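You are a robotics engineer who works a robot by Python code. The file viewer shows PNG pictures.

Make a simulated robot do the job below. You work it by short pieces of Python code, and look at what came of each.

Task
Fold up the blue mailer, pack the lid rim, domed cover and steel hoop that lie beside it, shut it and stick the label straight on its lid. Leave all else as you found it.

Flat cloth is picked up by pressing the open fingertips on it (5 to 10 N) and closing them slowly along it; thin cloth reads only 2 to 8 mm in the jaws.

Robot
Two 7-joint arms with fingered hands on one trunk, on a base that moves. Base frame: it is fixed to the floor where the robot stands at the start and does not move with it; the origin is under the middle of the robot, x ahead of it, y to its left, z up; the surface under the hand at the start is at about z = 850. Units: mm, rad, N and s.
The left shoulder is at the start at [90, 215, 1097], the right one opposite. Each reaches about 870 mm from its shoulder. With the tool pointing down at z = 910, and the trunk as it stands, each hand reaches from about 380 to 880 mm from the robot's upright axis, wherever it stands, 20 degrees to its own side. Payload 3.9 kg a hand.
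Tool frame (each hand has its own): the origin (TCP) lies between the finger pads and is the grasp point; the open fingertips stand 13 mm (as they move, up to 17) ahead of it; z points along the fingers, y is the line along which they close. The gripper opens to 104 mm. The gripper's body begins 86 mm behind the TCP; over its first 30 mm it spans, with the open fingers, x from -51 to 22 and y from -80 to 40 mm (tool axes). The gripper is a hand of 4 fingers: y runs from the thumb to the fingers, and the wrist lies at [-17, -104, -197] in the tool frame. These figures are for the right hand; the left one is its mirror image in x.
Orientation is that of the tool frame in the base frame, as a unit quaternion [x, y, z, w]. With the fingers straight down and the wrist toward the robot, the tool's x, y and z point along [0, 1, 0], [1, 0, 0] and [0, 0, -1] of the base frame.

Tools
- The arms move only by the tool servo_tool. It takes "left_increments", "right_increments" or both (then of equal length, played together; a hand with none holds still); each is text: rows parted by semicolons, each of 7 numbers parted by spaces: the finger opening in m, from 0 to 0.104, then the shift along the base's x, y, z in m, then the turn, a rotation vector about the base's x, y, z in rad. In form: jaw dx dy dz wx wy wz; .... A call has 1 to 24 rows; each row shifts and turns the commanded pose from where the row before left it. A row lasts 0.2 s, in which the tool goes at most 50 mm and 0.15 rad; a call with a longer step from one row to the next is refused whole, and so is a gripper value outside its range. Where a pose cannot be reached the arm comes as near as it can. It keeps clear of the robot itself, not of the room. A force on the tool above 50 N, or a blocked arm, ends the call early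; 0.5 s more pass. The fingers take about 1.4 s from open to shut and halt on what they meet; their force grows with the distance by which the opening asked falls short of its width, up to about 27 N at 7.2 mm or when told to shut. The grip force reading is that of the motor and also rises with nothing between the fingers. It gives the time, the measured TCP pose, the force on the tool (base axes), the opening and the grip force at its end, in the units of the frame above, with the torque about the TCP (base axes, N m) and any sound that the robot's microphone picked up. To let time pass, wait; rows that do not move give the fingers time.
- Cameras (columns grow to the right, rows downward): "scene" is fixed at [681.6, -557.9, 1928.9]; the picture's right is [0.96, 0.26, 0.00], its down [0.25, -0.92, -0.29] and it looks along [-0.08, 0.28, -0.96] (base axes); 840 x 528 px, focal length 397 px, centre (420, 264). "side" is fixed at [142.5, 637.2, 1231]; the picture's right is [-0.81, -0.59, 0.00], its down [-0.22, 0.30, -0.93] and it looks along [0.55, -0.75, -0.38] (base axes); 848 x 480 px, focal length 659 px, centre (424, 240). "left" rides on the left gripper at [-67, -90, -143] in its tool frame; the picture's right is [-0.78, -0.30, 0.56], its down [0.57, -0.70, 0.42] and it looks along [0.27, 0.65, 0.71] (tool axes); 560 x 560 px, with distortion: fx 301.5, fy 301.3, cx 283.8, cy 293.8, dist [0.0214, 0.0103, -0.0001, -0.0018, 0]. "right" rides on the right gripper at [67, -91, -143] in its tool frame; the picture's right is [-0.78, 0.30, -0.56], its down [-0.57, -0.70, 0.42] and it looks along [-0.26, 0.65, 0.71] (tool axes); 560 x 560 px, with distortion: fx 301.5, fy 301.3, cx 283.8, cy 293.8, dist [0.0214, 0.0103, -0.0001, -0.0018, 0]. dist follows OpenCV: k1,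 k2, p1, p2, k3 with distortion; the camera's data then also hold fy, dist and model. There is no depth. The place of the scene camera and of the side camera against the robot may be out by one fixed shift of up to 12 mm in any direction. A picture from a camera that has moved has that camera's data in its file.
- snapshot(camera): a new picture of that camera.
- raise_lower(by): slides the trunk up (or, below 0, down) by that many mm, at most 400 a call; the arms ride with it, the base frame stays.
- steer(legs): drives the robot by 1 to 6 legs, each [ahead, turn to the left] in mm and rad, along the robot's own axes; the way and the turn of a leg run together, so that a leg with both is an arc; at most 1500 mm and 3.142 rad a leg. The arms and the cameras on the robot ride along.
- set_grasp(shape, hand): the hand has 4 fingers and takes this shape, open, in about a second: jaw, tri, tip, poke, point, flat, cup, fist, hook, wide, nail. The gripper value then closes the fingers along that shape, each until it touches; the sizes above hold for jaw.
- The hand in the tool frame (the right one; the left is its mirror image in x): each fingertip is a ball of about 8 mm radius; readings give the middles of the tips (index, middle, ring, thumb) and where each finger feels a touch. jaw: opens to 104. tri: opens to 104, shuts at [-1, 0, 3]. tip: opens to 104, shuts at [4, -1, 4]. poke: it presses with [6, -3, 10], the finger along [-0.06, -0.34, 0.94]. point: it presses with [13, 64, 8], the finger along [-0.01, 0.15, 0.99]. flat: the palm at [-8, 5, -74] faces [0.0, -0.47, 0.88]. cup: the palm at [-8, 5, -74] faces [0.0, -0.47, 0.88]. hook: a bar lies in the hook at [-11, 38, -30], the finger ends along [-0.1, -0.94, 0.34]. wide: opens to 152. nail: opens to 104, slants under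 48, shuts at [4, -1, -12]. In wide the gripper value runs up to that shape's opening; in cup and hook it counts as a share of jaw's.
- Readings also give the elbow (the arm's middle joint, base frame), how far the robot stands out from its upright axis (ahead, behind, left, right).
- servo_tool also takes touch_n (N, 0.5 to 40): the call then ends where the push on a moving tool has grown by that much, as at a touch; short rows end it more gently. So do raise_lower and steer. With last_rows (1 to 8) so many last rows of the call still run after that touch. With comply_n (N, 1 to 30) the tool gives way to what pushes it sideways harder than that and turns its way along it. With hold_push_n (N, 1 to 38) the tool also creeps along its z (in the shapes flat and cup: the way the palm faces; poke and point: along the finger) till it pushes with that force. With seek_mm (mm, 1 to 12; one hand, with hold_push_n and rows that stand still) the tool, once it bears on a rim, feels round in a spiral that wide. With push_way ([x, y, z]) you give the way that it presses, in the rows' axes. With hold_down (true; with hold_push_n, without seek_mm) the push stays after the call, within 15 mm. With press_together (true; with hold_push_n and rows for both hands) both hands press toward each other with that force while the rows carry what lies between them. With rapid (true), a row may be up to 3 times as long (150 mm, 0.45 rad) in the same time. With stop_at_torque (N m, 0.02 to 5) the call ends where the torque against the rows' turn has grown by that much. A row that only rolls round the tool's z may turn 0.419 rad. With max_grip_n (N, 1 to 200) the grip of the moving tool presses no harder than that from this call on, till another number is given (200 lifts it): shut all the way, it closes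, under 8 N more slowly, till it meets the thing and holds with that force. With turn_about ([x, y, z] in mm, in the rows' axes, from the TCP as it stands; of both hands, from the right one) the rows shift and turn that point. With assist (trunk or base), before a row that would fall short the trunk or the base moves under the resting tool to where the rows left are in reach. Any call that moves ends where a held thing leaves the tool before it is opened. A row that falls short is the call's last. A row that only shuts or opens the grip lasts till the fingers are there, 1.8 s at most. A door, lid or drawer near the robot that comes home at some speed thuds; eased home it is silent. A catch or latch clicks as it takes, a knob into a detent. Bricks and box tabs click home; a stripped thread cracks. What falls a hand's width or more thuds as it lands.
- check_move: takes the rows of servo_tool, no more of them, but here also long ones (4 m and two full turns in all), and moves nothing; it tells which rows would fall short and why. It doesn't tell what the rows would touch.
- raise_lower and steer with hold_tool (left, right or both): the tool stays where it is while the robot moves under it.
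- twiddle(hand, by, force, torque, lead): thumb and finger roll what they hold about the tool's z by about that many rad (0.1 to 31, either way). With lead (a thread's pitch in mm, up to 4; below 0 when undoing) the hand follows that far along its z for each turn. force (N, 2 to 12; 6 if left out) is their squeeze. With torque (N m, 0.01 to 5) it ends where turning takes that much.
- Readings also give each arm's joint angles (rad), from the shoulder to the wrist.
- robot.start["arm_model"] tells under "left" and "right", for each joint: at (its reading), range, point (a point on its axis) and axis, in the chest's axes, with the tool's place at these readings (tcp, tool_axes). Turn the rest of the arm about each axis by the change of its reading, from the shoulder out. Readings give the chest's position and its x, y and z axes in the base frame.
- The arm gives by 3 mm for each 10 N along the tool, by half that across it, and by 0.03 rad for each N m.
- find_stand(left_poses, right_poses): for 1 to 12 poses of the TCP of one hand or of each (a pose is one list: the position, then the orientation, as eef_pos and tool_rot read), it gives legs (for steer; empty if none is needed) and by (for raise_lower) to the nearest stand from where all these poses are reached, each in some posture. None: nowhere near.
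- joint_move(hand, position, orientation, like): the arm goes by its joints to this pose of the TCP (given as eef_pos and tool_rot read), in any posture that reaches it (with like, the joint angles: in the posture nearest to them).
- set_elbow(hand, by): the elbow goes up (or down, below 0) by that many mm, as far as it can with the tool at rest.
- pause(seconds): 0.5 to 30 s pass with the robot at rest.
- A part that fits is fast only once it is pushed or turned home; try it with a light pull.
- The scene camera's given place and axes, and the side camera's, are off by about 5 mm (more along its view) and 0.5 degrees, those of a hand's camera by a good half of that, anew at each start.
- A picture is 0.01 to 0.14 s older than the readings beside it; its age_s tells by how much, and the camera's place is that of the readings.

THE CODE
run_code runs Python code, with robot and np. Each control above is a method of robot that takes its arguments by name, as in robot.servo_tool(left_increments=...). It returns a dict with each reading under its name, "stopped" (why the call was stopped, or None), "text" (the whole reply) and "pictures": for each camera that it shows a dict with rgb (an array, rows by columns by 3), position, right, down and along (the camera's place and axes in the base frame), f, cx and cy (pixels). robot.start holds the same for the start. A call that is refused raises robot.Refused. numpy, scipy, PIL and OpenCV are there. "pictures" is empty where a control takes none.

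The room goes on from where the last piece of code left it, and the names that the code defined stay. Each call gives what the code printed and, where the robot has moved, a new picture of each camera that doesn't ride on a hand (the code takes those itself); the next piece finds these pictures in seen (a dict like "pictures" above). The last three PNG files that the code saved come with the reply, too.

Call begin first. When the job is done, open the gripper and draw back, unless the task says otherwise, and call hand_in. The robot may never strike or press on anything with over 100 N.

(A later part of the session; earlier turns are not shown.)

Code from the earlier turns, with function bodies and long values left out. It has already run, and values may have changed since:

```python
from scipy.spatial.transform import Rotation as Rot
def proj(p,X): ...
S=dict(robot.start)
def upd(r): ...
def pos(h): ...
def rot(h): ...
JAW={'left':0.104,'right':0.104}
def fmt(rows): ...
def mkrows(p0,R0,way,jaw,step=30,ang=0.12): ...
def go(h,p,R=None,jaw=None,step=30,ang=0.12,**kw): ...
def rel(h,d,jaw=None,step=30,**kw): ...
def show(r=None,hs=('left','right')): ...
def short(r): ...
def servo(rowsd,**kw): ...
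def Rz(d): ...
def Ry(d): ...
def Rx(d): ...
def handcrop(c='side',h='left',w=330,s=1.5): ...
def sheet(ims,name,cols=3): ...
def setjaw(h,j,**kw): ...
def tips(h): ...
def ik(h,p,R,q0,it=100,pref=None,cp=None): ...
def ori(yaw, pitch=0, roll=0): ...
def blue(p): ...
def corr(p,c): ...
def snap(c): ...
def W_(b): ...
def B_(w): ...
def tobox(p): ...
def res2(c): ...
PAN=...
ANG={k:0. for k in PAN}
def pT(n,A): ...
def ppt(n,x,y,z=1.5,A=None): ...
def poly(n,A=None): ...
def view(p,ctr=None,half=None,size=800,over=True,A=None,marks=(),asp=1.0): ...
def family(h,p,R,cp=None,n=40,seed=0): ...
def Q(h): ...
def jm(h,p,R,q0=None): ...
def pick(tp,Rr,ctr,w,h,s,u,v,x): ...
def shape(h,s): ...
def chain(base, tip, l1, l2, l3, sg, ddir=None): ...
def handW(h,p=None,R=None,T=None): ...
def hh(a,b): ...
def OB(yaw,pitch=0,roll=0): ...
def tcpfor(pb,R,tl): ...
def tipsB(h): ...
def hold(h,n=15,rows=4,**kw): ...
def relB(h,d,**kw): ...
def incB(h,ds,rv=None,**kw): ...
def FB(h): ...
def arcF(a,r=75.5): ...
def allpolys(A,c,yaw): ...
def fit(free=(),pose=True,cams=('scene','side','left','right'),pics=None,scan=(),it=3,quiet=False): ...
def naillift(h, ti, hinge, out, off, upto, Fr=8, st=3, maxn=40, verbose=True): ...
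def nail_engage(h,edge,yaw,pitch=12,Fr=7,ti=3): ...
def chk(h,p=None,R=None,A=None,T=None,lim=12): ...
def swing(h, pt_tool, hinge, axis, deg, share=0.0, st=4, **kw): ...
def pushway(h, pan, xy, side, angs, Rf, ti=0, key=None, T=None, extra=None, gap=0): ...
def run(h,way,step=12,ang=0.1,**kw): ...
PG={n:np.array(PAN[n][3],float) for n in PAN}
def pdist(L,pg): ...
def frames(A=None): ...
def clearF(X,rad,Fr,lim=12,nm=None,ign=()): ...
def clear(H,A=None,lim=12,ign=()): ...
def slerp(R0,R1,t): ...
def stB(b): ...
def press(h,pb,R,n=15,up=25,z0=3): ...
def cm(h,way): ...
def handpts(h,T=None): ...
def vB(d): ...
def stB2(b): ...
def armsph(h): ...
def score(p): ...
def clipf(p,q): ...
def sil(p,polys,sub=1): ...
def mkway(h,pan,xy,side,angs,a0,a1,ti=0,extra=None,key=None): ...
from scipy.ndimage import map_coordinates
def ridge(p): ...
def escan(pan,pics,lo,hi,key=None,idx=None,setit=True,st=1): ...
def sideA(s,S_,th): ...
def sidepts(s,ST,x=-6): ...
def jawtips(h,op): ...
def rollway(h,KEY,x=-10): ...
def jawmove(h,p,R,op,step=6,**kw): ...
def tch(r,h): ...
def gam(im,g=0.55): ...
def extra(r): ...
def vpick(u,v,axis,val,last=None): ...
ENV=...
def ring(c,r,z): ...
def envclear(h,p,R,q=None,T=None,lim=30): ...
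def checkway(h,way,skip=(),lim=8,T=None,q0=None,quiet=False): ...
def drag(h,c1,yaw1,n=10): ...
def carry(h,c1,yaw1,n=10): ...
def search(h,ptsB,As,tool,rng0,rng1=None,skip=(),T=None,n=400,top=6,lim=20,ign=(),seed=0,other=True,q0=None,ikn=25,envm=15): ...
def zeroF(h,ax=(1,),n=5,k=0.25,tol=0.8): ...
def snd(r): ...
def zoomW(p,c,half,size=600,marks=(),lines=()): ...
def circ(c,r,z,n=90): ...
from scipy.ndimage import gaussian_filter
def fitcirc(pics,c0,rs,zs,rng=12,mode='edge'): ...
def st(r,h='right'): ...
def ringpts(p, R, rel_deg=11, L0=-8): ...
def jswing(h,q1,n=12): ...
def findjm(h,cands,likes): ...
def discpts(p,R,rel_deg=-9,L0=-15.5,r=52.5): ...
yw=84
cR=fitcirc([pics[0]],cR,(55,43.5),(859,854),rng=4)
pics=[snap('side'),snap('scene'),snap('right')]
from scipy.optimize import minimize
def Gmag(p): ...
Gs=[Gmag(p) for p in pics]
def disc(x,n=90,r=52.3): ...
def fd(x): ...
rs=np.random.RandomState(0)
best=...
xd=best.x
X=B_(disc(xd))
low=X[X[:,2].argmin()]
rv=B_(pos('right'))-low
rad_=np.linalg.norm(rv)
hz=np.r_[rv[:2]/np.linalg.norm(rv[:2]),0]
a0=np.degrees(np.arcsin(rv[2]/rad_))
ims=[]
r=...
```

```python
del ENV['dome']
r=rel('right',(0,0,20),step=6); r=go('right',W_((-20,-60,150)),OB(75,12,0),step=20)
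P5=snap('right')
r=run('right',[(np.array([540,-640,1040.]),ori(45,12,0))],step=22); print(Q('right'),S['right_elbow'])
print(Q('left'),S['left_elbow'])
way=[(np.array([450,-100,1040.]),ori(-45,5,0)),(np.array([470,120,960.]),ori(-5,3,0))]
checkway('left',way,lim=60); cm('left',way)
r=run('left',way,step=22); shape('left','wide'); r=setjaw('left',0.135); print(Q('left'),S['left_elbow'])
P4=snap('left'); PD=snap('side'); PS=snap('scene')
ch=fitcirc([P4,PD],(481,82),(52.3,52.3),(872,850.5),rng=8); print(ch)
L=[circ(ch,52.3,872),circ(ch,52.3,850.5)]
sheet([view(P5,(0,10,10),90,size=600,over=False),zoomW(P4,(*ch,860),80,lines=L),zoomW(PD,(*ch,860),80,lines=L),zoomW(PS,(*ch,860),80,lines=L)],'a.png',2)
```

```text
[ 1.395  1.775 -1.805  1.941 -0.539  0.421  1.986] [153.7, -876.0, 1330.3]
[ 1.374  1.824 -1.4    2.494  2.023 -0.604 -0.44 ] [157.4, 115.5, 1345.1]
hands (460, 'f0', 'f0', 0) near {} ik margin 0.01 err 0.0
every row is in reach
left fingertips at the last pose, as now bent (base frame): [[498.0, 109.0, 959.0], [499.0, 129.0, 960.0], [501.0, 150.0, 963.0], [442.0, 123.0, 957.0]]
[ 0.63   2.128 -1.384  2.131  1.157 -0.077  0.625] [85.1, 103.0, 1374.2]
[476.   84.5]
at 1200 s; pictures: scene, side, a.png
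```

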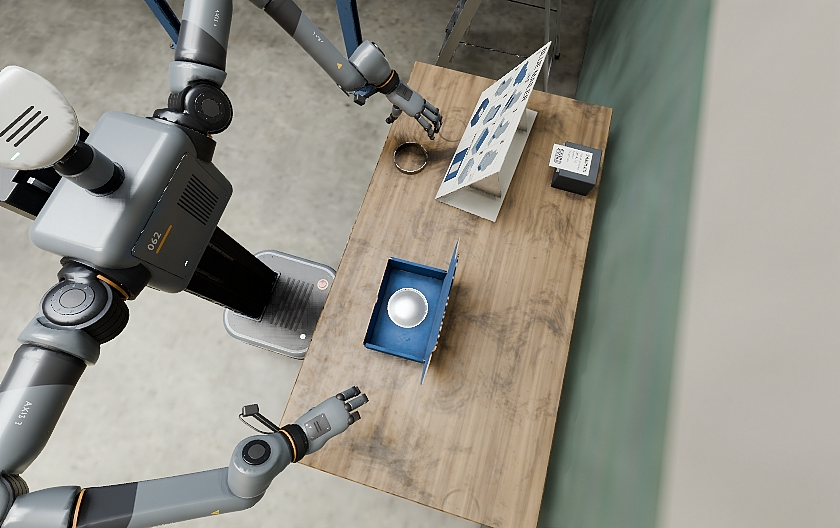

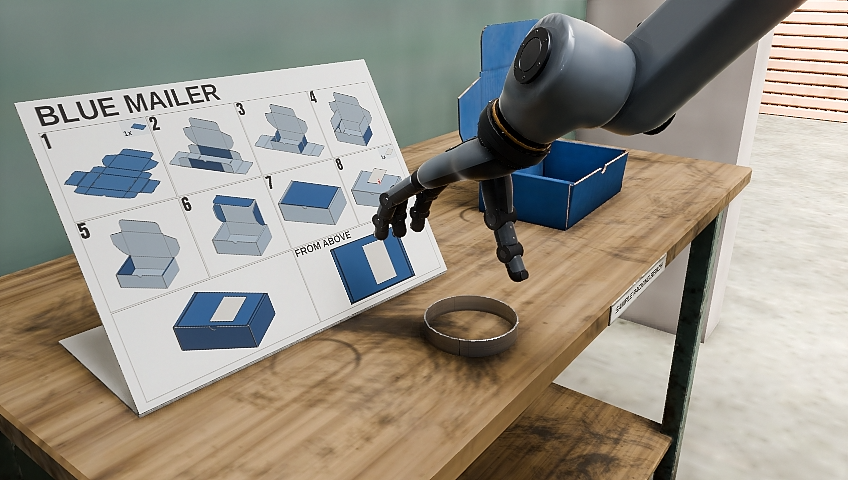

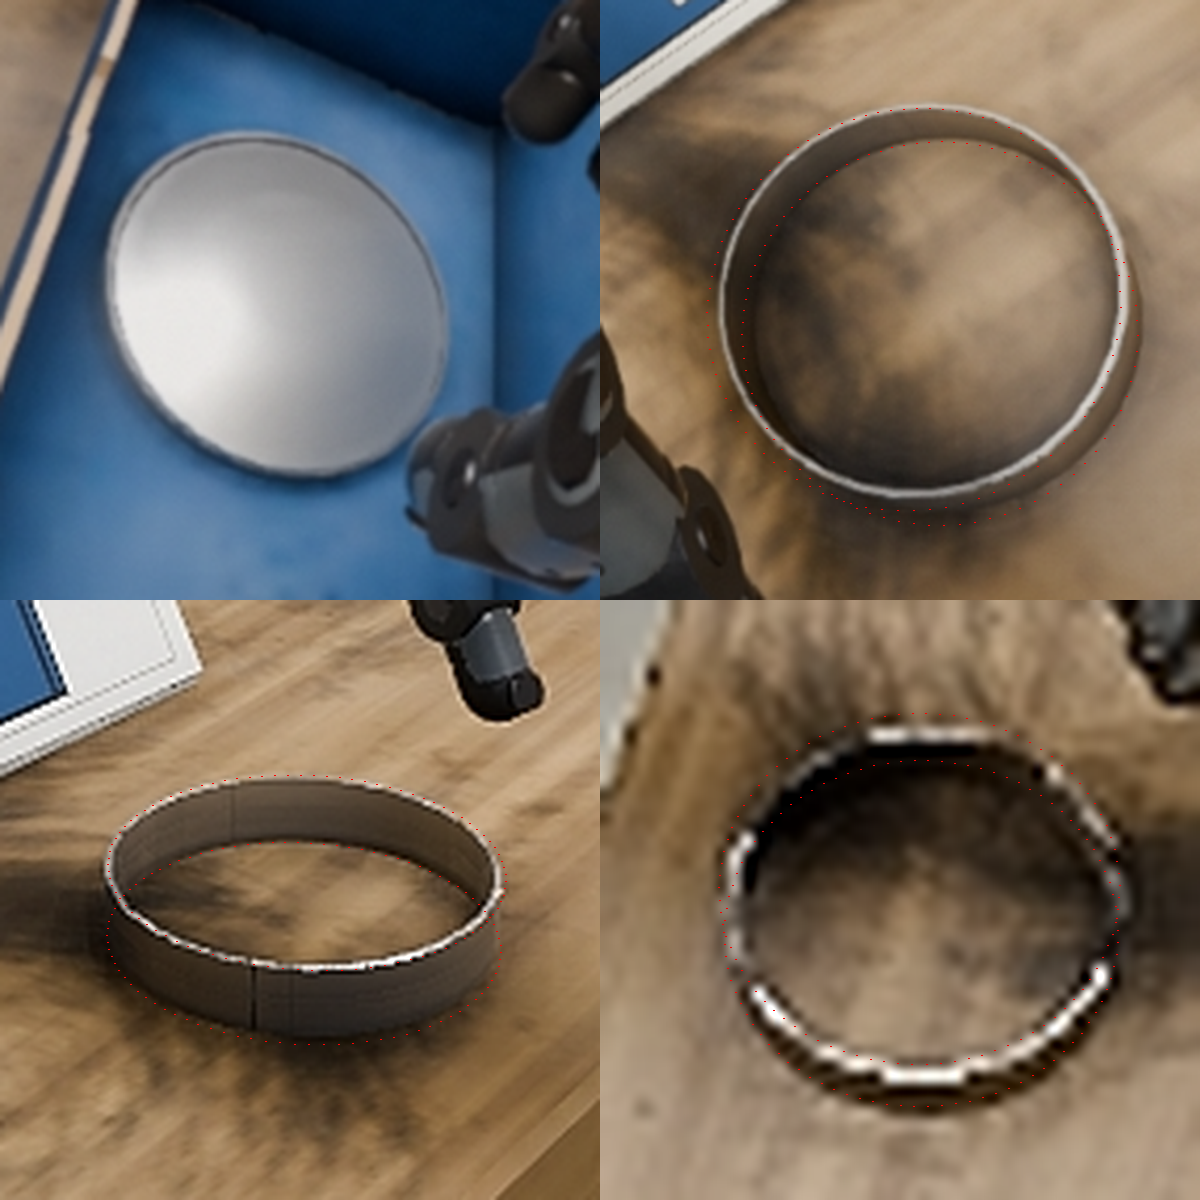

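```python
ch=np.array([477.,83.]); r=setjaw('left',0.124); T=np.array(S['left_fingertips']); print(T)
R=ori(-15,1,0); cT=np.array([-0.4,0,2.5]); pr=np.r_[ch,861.5]-R.apply(cT)
wayH=[(np.array([470,60,990.]),ori(-25,1,0)),(np.array([480,-150,1020.]),ori(-55,1,0)),(W_((-30,70,170)),OB(-80,1,0)),(W_((-3.5,10,130)),OB(-85,1,0)),(W_((-3.5,10,22)),OB(-85,1,0))]
ENV0=dict(ENV); del ENV['hoop']
checkway('left',[(pr+[0,0,40],R),(pr,R)]+wayH,lim=30)
rows=mkrows(pos('left'),rot('left'),[(pr+[0,0,40],R),(pr,R)]+wayH,JAW['left'],step=70,ang=0.3); t=robot.check_move(left_increments=fmt(rows[:24]))['text']; print(len(rows),t)
if 'every row' in t:
    r=run('left',[(pr+[0,0,40],R)],step=15); r=run('left',[(pr,R)],step=6); st(r,'left'); print(tips('left').round(1))
    r=servo({'left':[[0.0,0,0,0,0,0,0]]*7},max_grip_n=10); st(r,'left'); print(tips('left').round(1))
sheet([zoomW(snap('left'),(*ch,860),90),zoomW(snap('side'),(*ch,870),90)],'a.png',2)
```

```text
[[-12.3  65.9  -2.1]
 [ 11.2  69.1  -2.6]
 [ 36.   69.7  -6.1]
 [  0.5 -66.1  -2.1]]
hands (157, 'f0', 'f0', 5) near {'table': (6.4, 't3', 1), 'floor': (11.4, 't3', 6), 'lid': (21.4, 'wrist', 6), 'tuck': (23.3, 'wrist', 6), 'eBL': (28.9, 't3', 6), 'IL': (28.1, 't3', 6), 'wL': (21.2, 'wrist', 6)} ik margin 0.00 err 447.7
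15 every row is in reach
left fingertips at the last pose, as now bent (base frame): [[595.0, -440.0, 877.0], [619.0, -440.0, 877.0], [644.0, -438.0, 880.0], [593.0, -307.0, 874.0]]
None [475.2  83.7 864.4] w 123.1 gf 0.1 [ 1.  -0.1  0.1] None []
[[537.6  53.3 868. ]
 [545.   76.  867.6]
 [551.7 100.7 871.2]
 [407.8 101.9 866.9]]
None [474.8  81.9 865.1] w 99.5 gf 10.1 [1.6 0.6 2.6] [[-12.6, 49.3, -4.1], [10.7, 48.3, 4.3], None, [-0.9, -51.6, -5.6]] []
[[526.9  55.6 863.2]
 [531.   78.1 861.9]
 [532.6 100.9 864.9]
 [416.   97.  863.9]]
at 1208 s; pictures: scene, side, a.png
```

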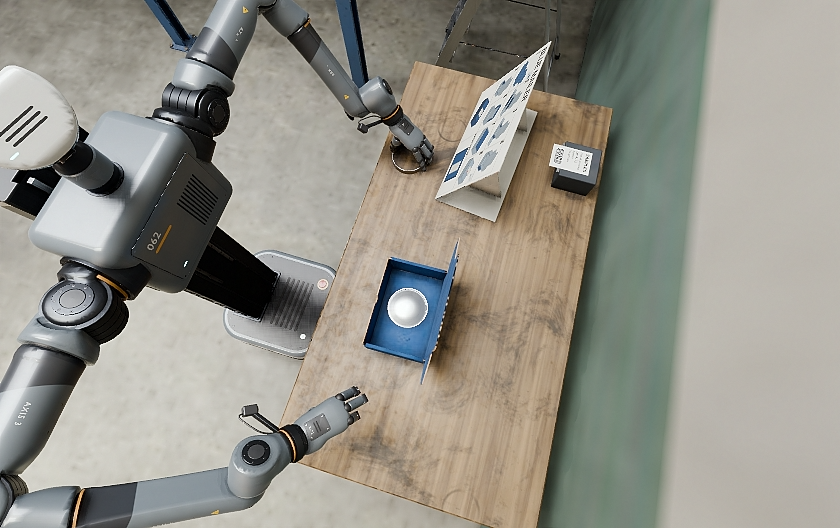

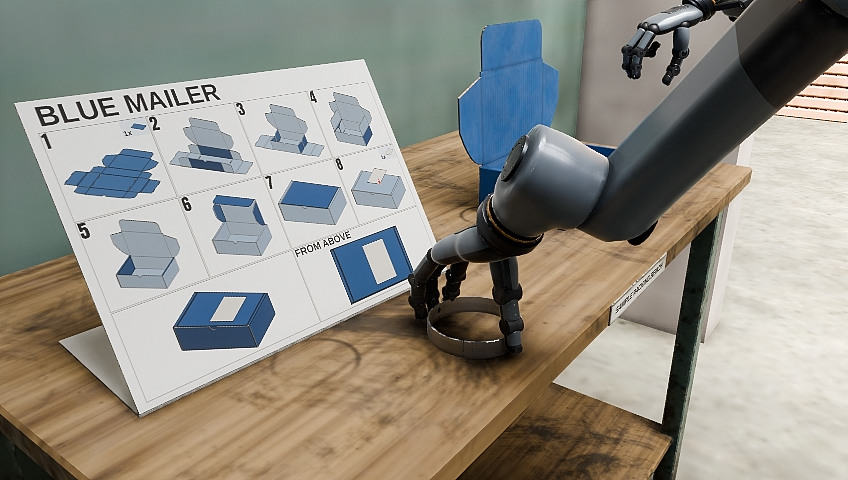

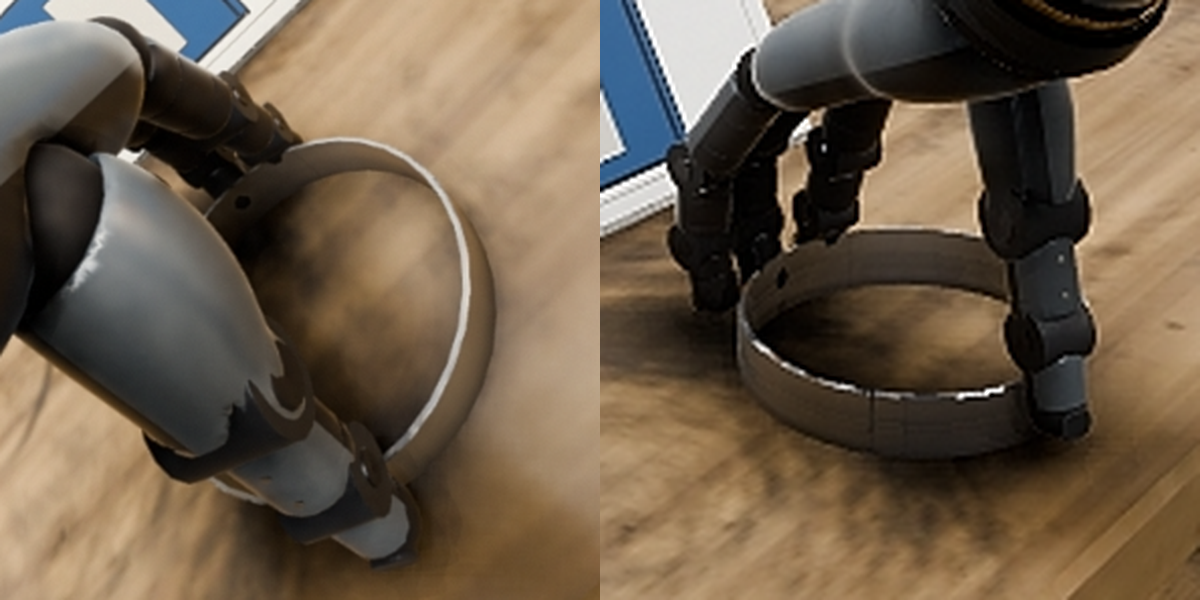

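```python
r=rel('left',(0,0,10),step=2); st(r,'left')
if not short(r):
    r=rel('left',(0,0,15),step=4); st(r,'left'); r=upd(robot.pause(seconds=3)); st(r,'left')
sheet([zoomW(snap('left'),(*ch,885),90),zoomW(snap('side'),(*ch,890),90)],'a.png',2)
```

```text
None [475.7  83.  872.8] w 99.1 gf 10.0 [ 0.   0.6 -1.4] [[-12.3, 48.4, -4.0], [11.3, 48.5, 3.4], None, [-1.0, -52.0, -5.3]] []
None [476.6  83.6 889.9] w 99.0 gf 9.9 [-0.2 -0.1 -1.5] [[-12.1, 48.4, -3.9], [10.9, 48.8, 2.7], None, [-0.6, -52.6, -5.0]] []
None [476.5  83.6 889.5] w 99.1 gf 10.2 [-0.5  1.1 -1.5] [[-12.3, 48.3, -3.8], [10.5, 49.4, 4.2], None, [-0.2, -52.1, -4.7]] []
at 1213 s; pictures: scene, side, a.png
```

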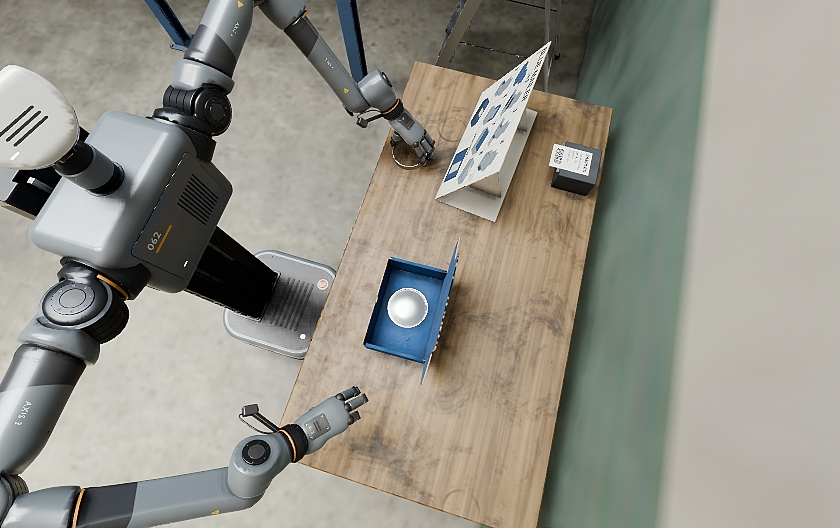

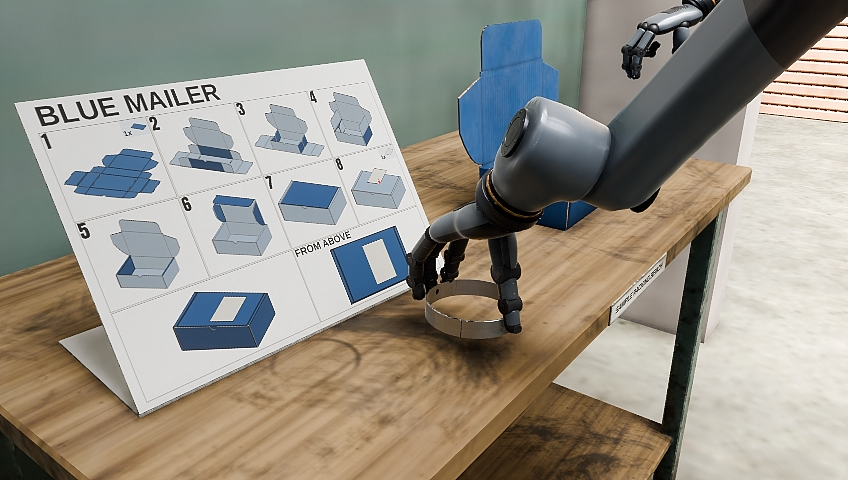

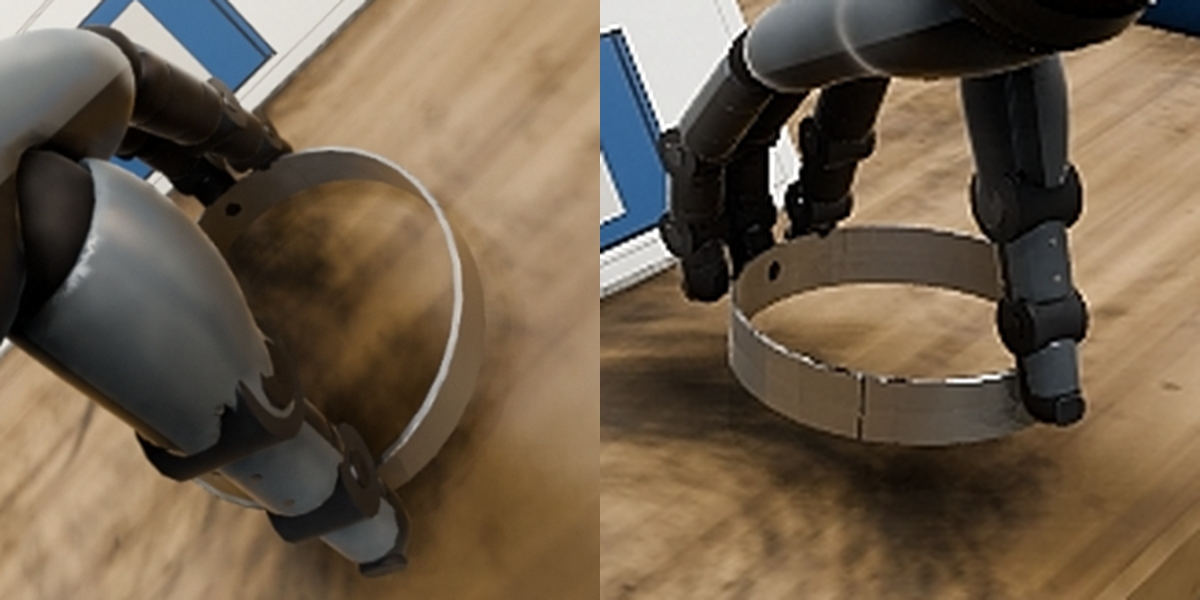

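```python
wayH=[(np.array([470,40,930.]),ori(-25,1,0)),(np.array([480,-120,975.]),ori(-52,1,0)),(W_((-45,120,135)),OB(-72,1,0)),(W_((-8,30,125)),OB(-84,1,0)),(W_((-3.5,10,110)),OB(-85,1,0)),(W_((-3.5,10,45)),OB(-85,1,0))]
checkway('left',wayH,lim=30)
rows=mkrows(pos('left'),rot('left'),wayH,JAW['left'],step=70,ang=0.3); t=robot.check_move(left_increments=fmt(rows[:24]))['text']; print(len(rows),t)
if 'every row' in t:
    r=run('left',wayH,step=14,ang=0.06); st(r,'left'); print(Q('left'),S['left_elbow'])
P4=snap('left'); PS=snap('scene')
zt=pos('left')[2]+4.5; c1=fitcirc([P4],pos('left')[:2],(50.5,),(zt,),rng=6); c2=fitcirc([P4],cR,(55,),(859.5,),rng=5); print(B_(np.r_[c1,850]),B_(np.r_[c2,850]))
L=[circ(c1,50.5,zt),circ(c2,55,859.5)]
sheet([zoomW(P4,(*cR,870),90,lines=L),zoomW(PS,(*cR,870),110,lines=L)],'a.png',2)
```

```text
hands (172, 'f0', 'f0', 4) near {'tuck': (23.1, 'wrist', 5), 'lid': (22.9, 'wrist', 5), 'wL': (23.9, 'wrist', 5)} ik margin 0.19 err 0.0
11 every row is in reach
left fingertips at the last pose, as now bent (base frame): [[593.0, -431.0, 891.0], [615.0, -428.0, 891.0], [638.0, -421.0, 895.0], [592.0, -313.0, 892.0]]
None [ 599.6 -375.3  895.3] w 101.6 gf 10.2 [ 0.1 -0.2 -0.6] [[-12.1, 47.6, -1.9], [10.7, 49.4, 3.8], None, [-1.3, -51.7, -4.4]] []
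[ 0.988  0.717 -1.105  1.545  1.576 -0.92  -0.623] [345.1, -31.4, 1152.5]
[-5.7081043  12.91330499  0.        ] [-5.24299293 13.10576305  0.        ]
at 1223 s; pictures: scene, side, a.png
```

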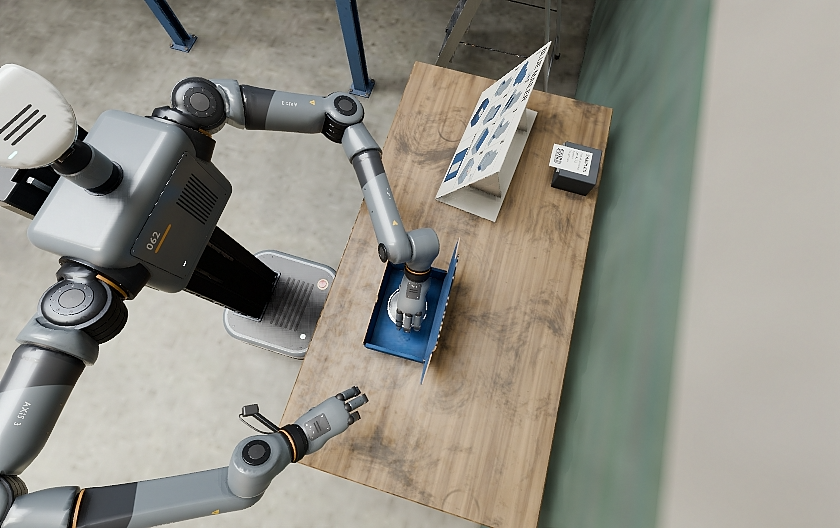

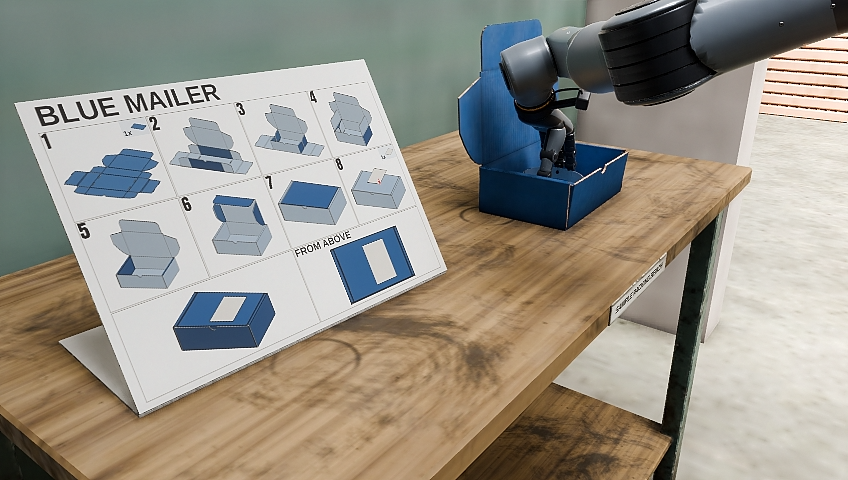

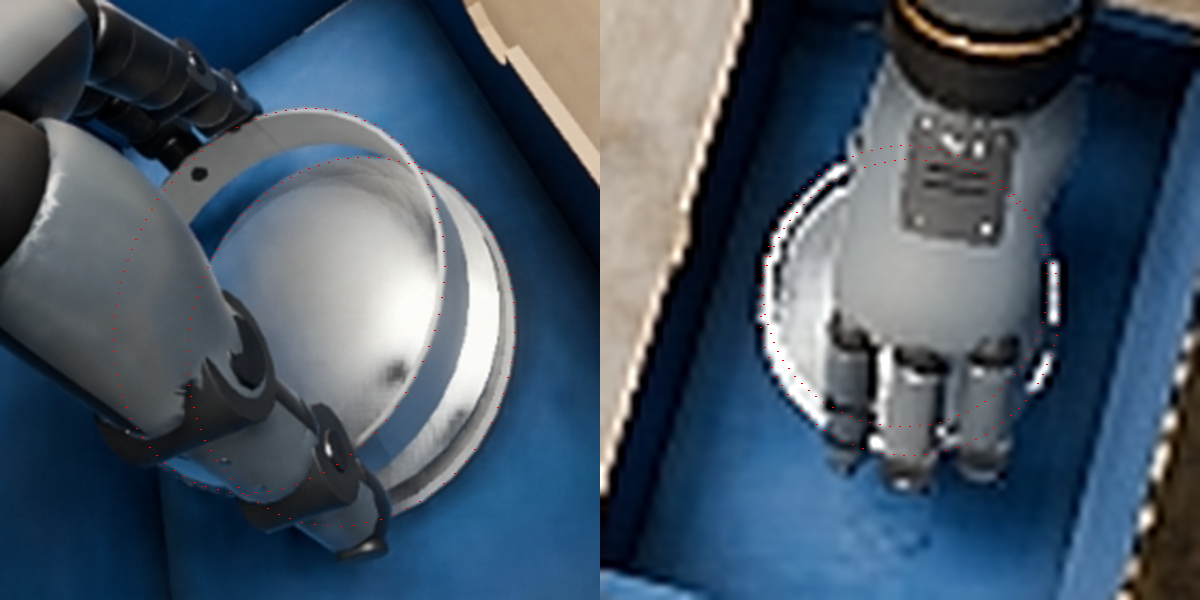

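```python
r=rel('left',(0.4,0.2,-14),step=4); r=rel('left',(0,0,-14),step=1,touch_n=2.5); st(r,'left'); print(B_(pos('left')))
r=servo({'left':[[j,0,0,0,0,0,0] for j in (0.108,0.116,0.124)]},max_grip_n=200); st(r,'left')
r=rel('left',(0,0,25),step=6); r=go('left',W_((-15,25,140)),OB(-80,3,0),step=18); st(r,'left')
pics=fit(['F','B','lid','tuck','wL','wR'],pose=True)
sheet([view(pics[2],(0,10,20),100,size=600,over=False),view(pics[0],(0,0,60),180,size=600),view(pics[1],(0,0,100),200,size=600),view(pics[3],size=600)],'a.png',2)
```

```text
stopped in row 4 (left hand): the force on the tool changed by as much as was asked; the commanded pose now lies on the row's line, as far along as the tool got [ 598.3 -374.9  879.4] w 92.4 gf 10.2 [ 0.6 -0.9  1.4] [[-12.6, 46.5, -2.3], [11.2, 47.2, 4.6], None, [-1.3, -54.1, -5.1]] []
[-5.07911596  9.30022132 29.4       ]
None [ 598.5 -374.7  879. ] w 125.0 gf 0.0 [ 0.2 -0.6 -0.2] None []
None [ 588.9 -358.3  990. ] w 125.3 gf 0.1 [ 0.7 -0.3 -0.1] None []
box [ 603.6 -383.1] 0.82 {'F': 90, 'B': 86, 'lid': 1, 'tuck': 1, 'wL': 0, 'wR': 5}
at 1235 s; pictures: scene, side, a.png
```

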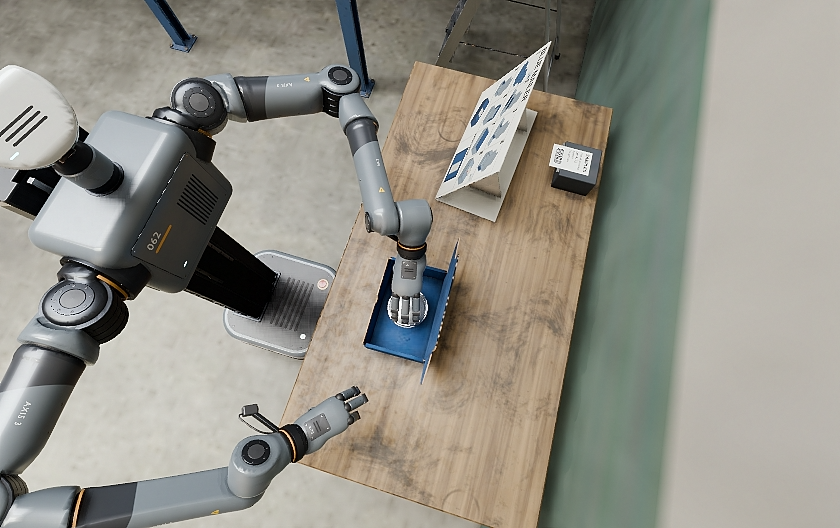

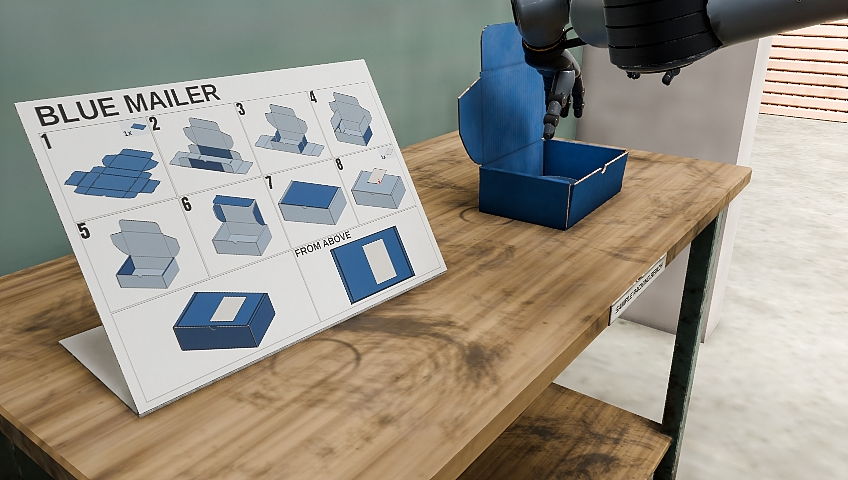

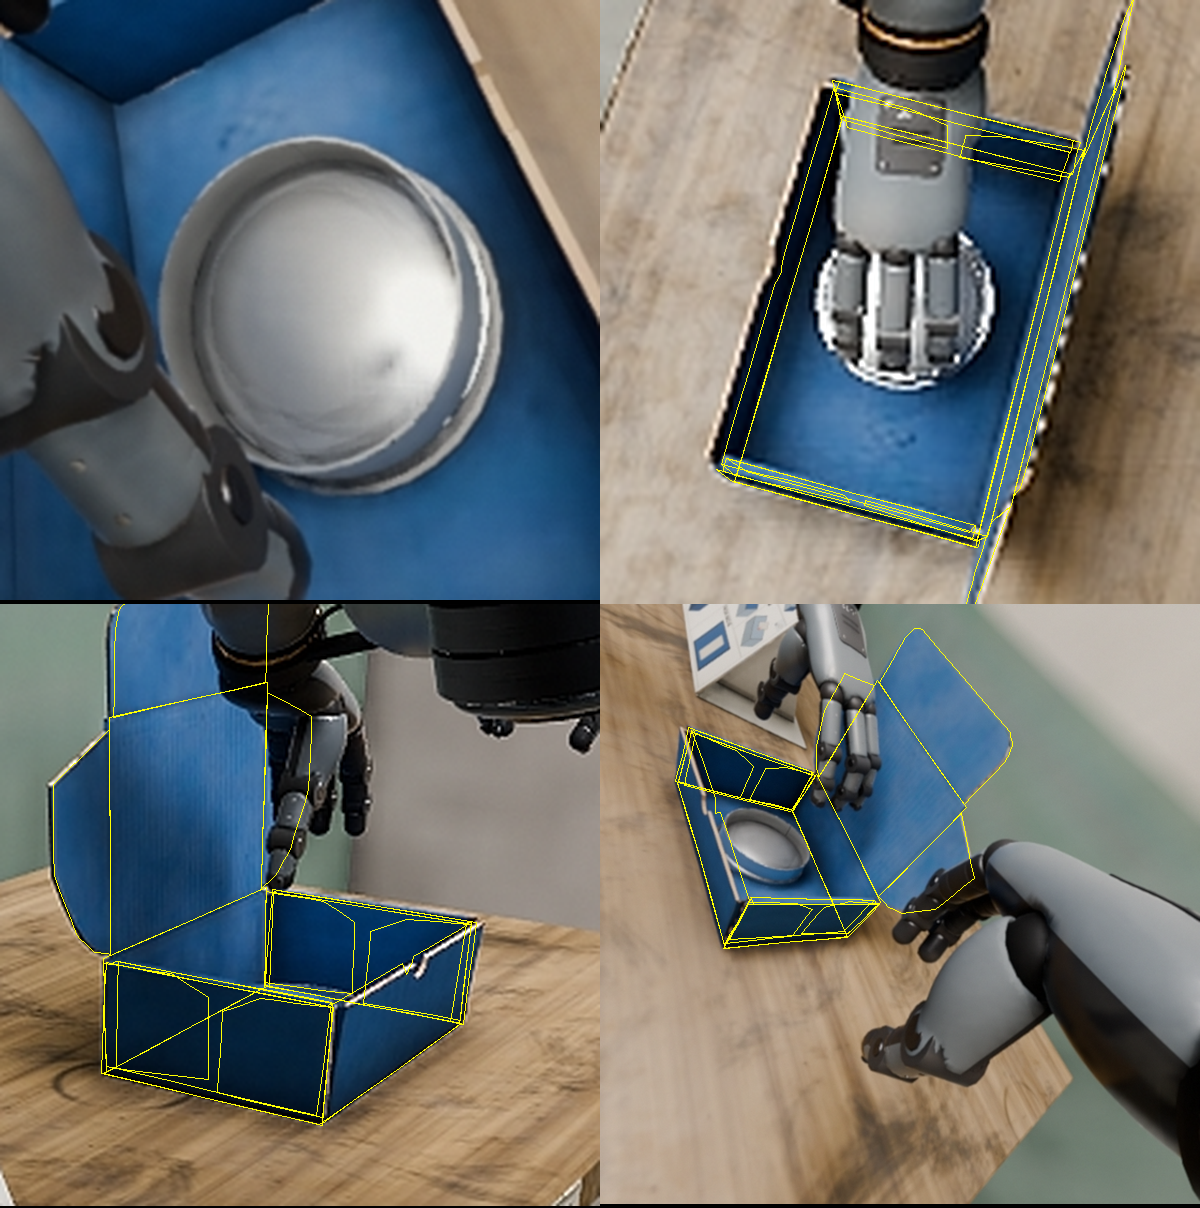

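```python
ANG['F']=85
for k in ('lid','wL','wR','tuck'): print(k,PAN[k] if not isinstance(PAN,list) else '',np.round(PG[k],1).tolist())
print(B_(W_((0,0,0))), np.round(poly('wL'),1), np.round(poly('tuck'),1))
```

```text
lid ('B', (153, 0), (0, -1, 0), [(153, -110), (153, 110), (303, 110), (303, -110)]) [[153.0, -110.0], [153.0, 110.0], [303.0, 110.0], [303.0, -110.0]]
wL ('lid', (0, 110), (1, 0, 0), [(154, 110), (160, 130), (176, 151), (218, 176), (272, 176), (296, 110)]) [[154.0, 110.0], [160.0, 130.0], [176.0, 151.0], [218.0, 176.0], [272.0, 176.0], [296.0, 110.0]]
wR ('lid', (0, -110), (-1, 0, 0), [(154, -110), (160, -130), (176, -151), (218, -176), (272, -176), (296, -110)]) [[154.0, -110.0], [160.0, -130.0], [176.0, -151.0], [218.0, -176.0], [272.0, -176.0], [296.0, -110.0]]
tuck ('lid', (303, 0), (0, -1, 0), [(303, -105.5), (303, 105.5), (355, 105.5), (367, 100), (372, 88), (372, -88), (367, -100), (355, -105.5)]) [[303.0, -105.5], [303.0, 105.5], [355.0, 105.5], [367.0, 100.0], [372.0, 88.0], [372.0, -88.0], [367.0, -100.0], [355.0, -105.5]]
[0. 0. 0.] [[ 81.9 110.   78.8]
 [ 82.1 130.   84.8]
 [ 82.9 151.  100.8]
 [ 84.9 176.  142.7]
 [ 87.5 176.  196.7]
 [ 88.8 110.  220.6]] [[  89.2 -105.5  227.6]
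 [  89.2  105.5  227.6]
 [  90.6  105.5  279.6]
 [  90.9  100.   291.6]
 [  91.    88.   296.6]
 [  91.   -88.   296.6]
 [  90.9 -100.   291.6]
 [  90.6 -105.5  279.6]]
at 1235 s; pictures: none, as the robot has not moved
```

```python
r=go('left',W_((-60,150,200)),OB(-65,10,0),step=20); shape('left','point'); Ti=np.array(S['left_fingertips'][0]); print(Ti)
shape('right','jaw'); setjaw('right',0.04)
R=OB(88,6,0); w2=[(W_((-22,-122,140)),R),(W_((-22,-117,48)),R)]
checkway('right',w2,lim=20); cm('right',w2)
r=run('right',w2,step=18); r=servo({'right':[[0.0,0,0,0,0,0,0]]*6},max_grip_n=20); st(r)
r=hold('right',10,push_way=[0,0,-1]); st(r); print(Q('right'),S['right_elbow'])
pics=fit([],pose=True)
angs=[-10,20,50,80,110,135]
As=[{'wL':max(0,a)} for a in angs]; ptsB=[ppt('wL',215,162,-7.5,{'wL':a}) for a in angs]; print(np.round(ptsB))
res=search('left',ptsB,As,Ti,[(-115,-60),(-25,35),(-40,40)],[(-90,-10),(-25,35),(-40,40)],skip=('t0','f0'),n=900,lim=25,envm=20)
```

```text
[-13.2  68.4  -2.7]
hands (156, 't0', 'f0', 0) near {'eFR': (16.5, 't1', 1), 'eBR': (15.8, 't2', 1), 'SR': (12.6, 'th', 1), 'bR': (14.6, 'th', 1), 'IR': (14.2, 't2', 1)} ik margin 1.04 err 0.0
every row is in reach
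right fingertips at the last pose, as now bent (base frame): [[575.0, -474.0, 897.0], [595.0, -474.0, 897.0], [616.0, -474.0, 900.0], [583.0, -529.0, 892.0]]
None [ 584.9 -502.   897. ] w 8.3 gf 20.2 [-0.4 -0.4  0.3] [[8.2, 7.0, 3.4], [-10.8, 6.8, 3.1], [-30.9, 8.3, -1.5], [0.4, -2.7, 1.2]] []
None [ 585.5 -501.2  897.5] w 8.4 gf 20.4 [-1.5 -1.8 10.2] [[7.2, 5.6, 3.0], [-11.9, 6.0, 2.6], [-31.4, 8.5, -1.5], [-0.3, -4.0, 3.3]] []
[ 1.232  0.984 -1.721  1.278 -0.492  0.815  1.461] [324.3, -780.3, 1224.7]
box [ 603.9 -383.6] 1.5 {}
[[103. 160. 139.]
 [ 76. 162. 140.]
 [ 51. 150. 141.]
 [ 35. 128. 142.]
 [ 33. 101. 142.]
 [ 42.  80. 142.]]
  clr 21.1 ik 0.46 [-81.  12.  35.] [-35.  -3.  -5.]
  clr 19.5 ik 0.53 [-73.  14.  26.] [-37.   2. -18.]
  clr 19.4 ik 0.55 [-70.  18.  36.] [-62.  29.  22.]
  clr 19.3 ik 0.6 [-61.  28.  21.] [-34.  -5. -28.]
  clr 19.7 ik 0.4 [-64.  27.  25.] [-17.  -8. -10.]
  clr 17.8 ik 0.49 [-60.  20.  11.] [-84.  -6.  33.]
  feasible 365 15
at 1249 s; pictures: scene, side
```

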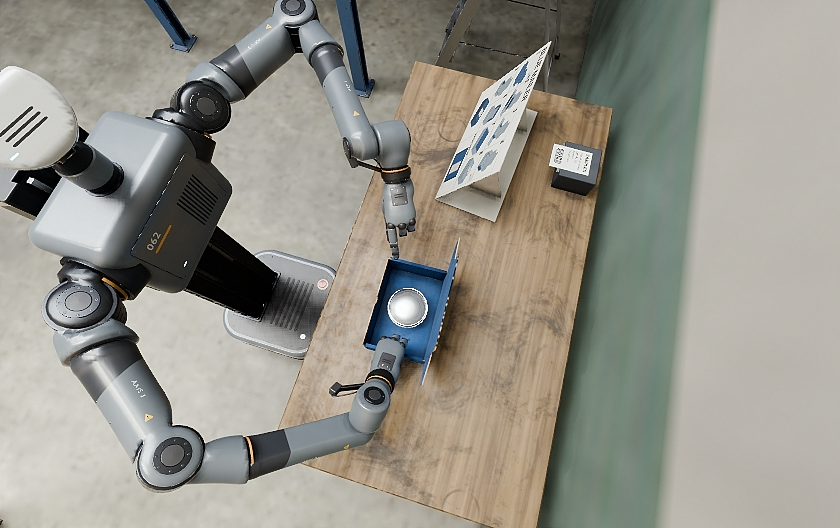

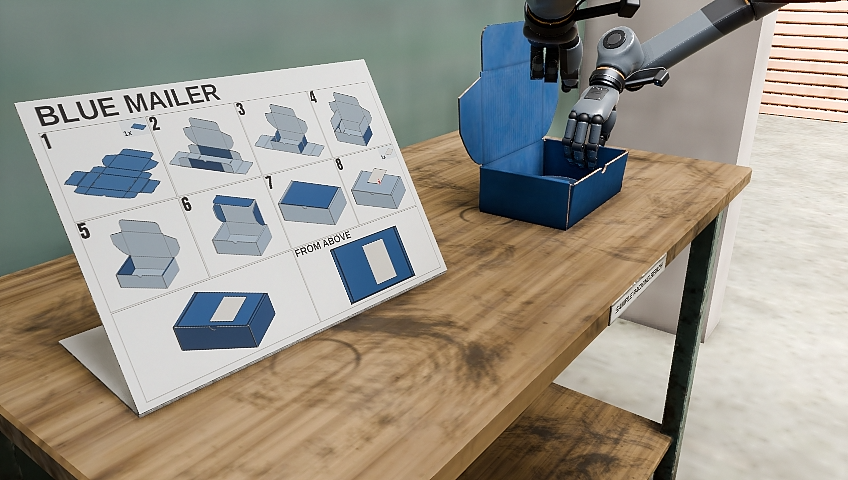

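```python
r=rel('right',(0,0,3.0),step=1.5); st(r)
r=carry('right',(595,-470),0.0,n=14)
r=hold('right',10,push_way=[0,0,-1]); st(r)
pics=fit(['B','lid'],pose=True)
ptsB=[ppt('wL',215,162,-7.5,{'wL':a}) for a in angs]
res=search('left',ptsB,As,Ti,[(-105,-80),(-10,30),(-20,30)],[(-70,-35),(-10,30),(-20,20)],skip=('t0','f0'),n=500,lim=25,envm=35)
sheet([view(pics[0],(0,0,60),200,size=600),view(pics[1],(0,0,100),200,size=600),view(pics[2],size=600),view(pics[3],size=600)],'a.png',2)
```

```text
None [ 585.5 -501.2  897.7] w 8.5 gf 19.9 [-1.1 -2.2  6.9] [[7.8, 6.1, 3.0], [-10.7, 5.8, 3.2], [-31.0, 8.3, -0.8], [-0.9, -4.0, 2.9]] []
  > right_touch: [[8.0, 7.9, 3.0], [-11.2, 7.0, 3.5], [-31.6, 7.1, -0.6], [-0.1, -2.9, 1.9]]
  > stops so far: 1
r p [572.5, -584.5, 896.7] F [0.8, 2.5, 3.2] T [0.01, -0.02, 0.03] w 8.3 gf 20.1
None [ 572.5 -584.5  896.3] w 9.0 gf 19.9 [0.8 2.9 8.4] [[7.5, 6.0, 3.4], [-11.1, 6.5, 3.4], [-30.8, 7.2, -0.1], [-0.6, -3.4, 2.4]] []
box [ 597.2 -466. ] -1.5 {'B': 86, 'lid': 1}
  clr 23.1 ik 0.5 [-103.   -3.   11.] [-48.  24.  17.]
  clr 22.1 ik 0.49 [-101.   -2.   15.] [-43.  10.   4.]
  clr 21.6 ik 0.67 [-100.   -4.   13.] [-61.   9. -10.]
  clr 22.4 ik 0.45 [-97.  -3.   3.] [-40.  18.  14.]
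  clr 21.8 ik 0.47 [-102.   -6.    9.] [-44.  24.  17.]
  clr 21.2 ik 0.66 [-103.   -6.   14.] [-61.   7.   2.]
  feasible 207 13
at 1254 s; pictures: scene, side, a.png
```

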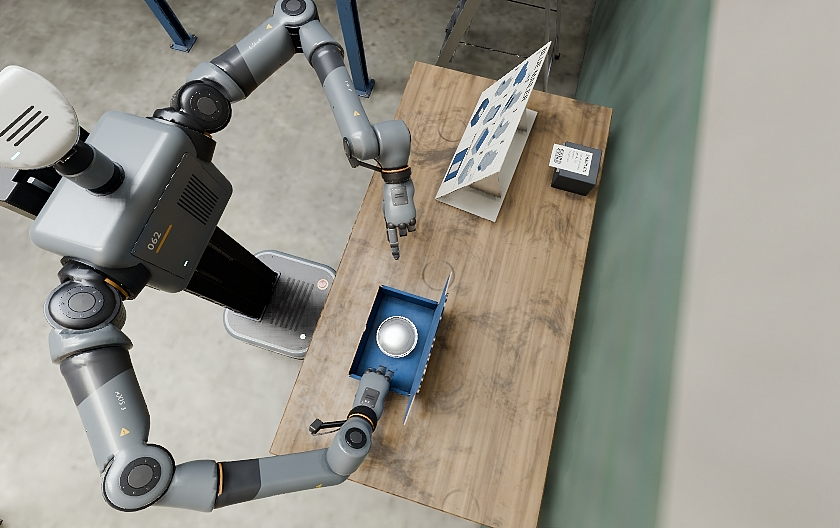

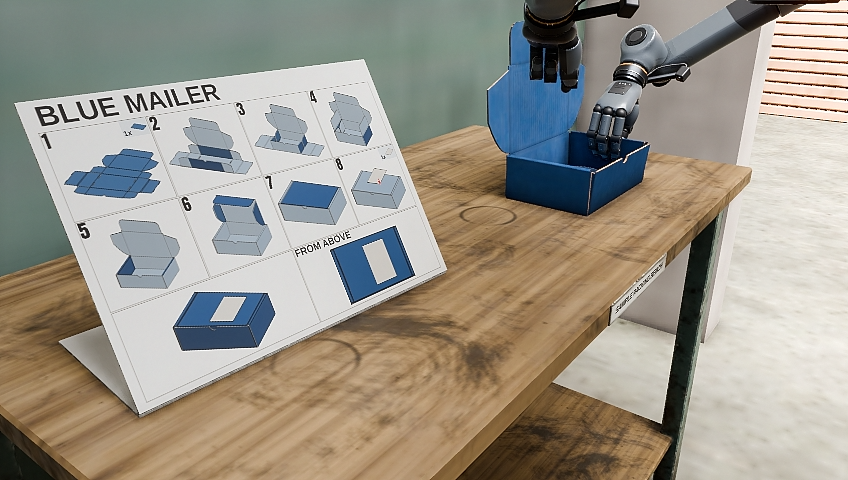

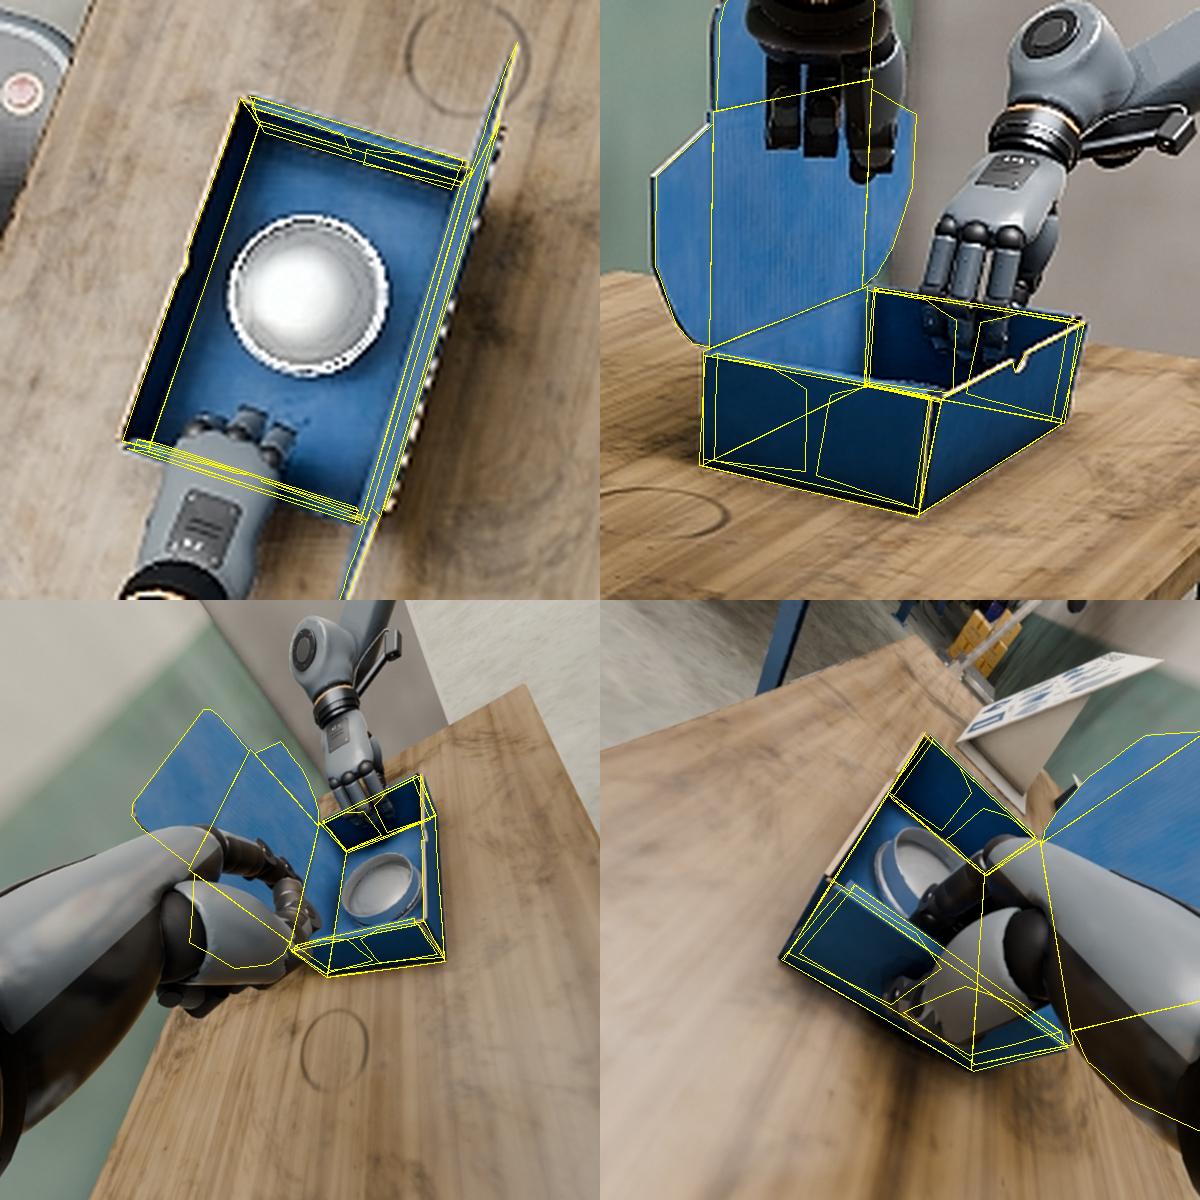

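```python
def wingway(h,a0,a1,angs,xp=215,rp=52):
    s='wL' if h=='left' else 'wR'; sg=1 if h=='left' else -1; T_=np.array(S[h+'_fingertips'][0]); R0,R1=OB(*a0),OB(*a1); out=[]
    for a in angs:
        R_=slerp(R0,R1,np.clip(a/135,0,1)); out.append((tcpfor(ppt(s,xp,sg*(110+rp),-7.5,{s:a}),R_,T_),R_,{s:max(a,0)}))
    return out
a0,a1=(-94,0,5),(-52,14,0)
angs=[-10,0,10,20,30,40,50,60,70,80,90,100,110,118,125,131]
wayW=wingway('left',a0,a1,angs); R0=OB(*a0); Ti=np.array(S['left_fingertips'][0])
app=[(tcpfor((20,170,232),OB(-80,3,3),Ti),OB(-80,3,3)),(tcpfor((104,172,228),R0,Ti),R0),(tcpfor((105,164,180),R0,Ti),R0)]
dense=lambda w,n=4:[(a[0]+(b[0]-a[0])*t,slerp(a[1],b[1],t)) for a,b in zip(w[:-1],w[1:]) for t in np.linspace(0,1,n)]
checkway('left',dense([(pos('left'),rot('left'))]+app+wayW[:1]),lim=20)
checkway('left',wayW,skip=('t0',),lim=20)
for w in app+wayW[:2]:
    q,e,m,el=ik('left',w[0],w[1],Q('left'),50); print(envclear('left',w[0],w[1],q,lim=90),el.round(),round(m,2))
cm('left',app+wayW)
```

```text
hands (247, 'f2', 'f0', 15) near {'wL': (1.5, 'f0', 15)} ik margin 0.33 err 0.0
hands (161, 'f2', 't0', 15) near {'wL': (-7.5, 'f0', 1)} ik margin 0.59 err 0.0
{} [ 309.   46. 1208.] 0.75
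{} [ 387.  -76. 1241.] 0.49
{'card': (82, 'wrist')} [ 387.  -83. 1217.] 0.54
{'card': (55, 'wrist')} [ 384.  -87. 1198.] 0.59
{'card': (54, 'wrist')} [ 378.  -70. 1193.] 0.6
every row is in reach
left fingertips at the last pose, as now bent (base frame): [[640.0, -385.0, 992.0], [613.0, -305.0, 1029.0], [626.0, -291.0, 1033.0], [614.0, -357.0, 1008.0]]
at 1254 s; pictures: scene, side
```

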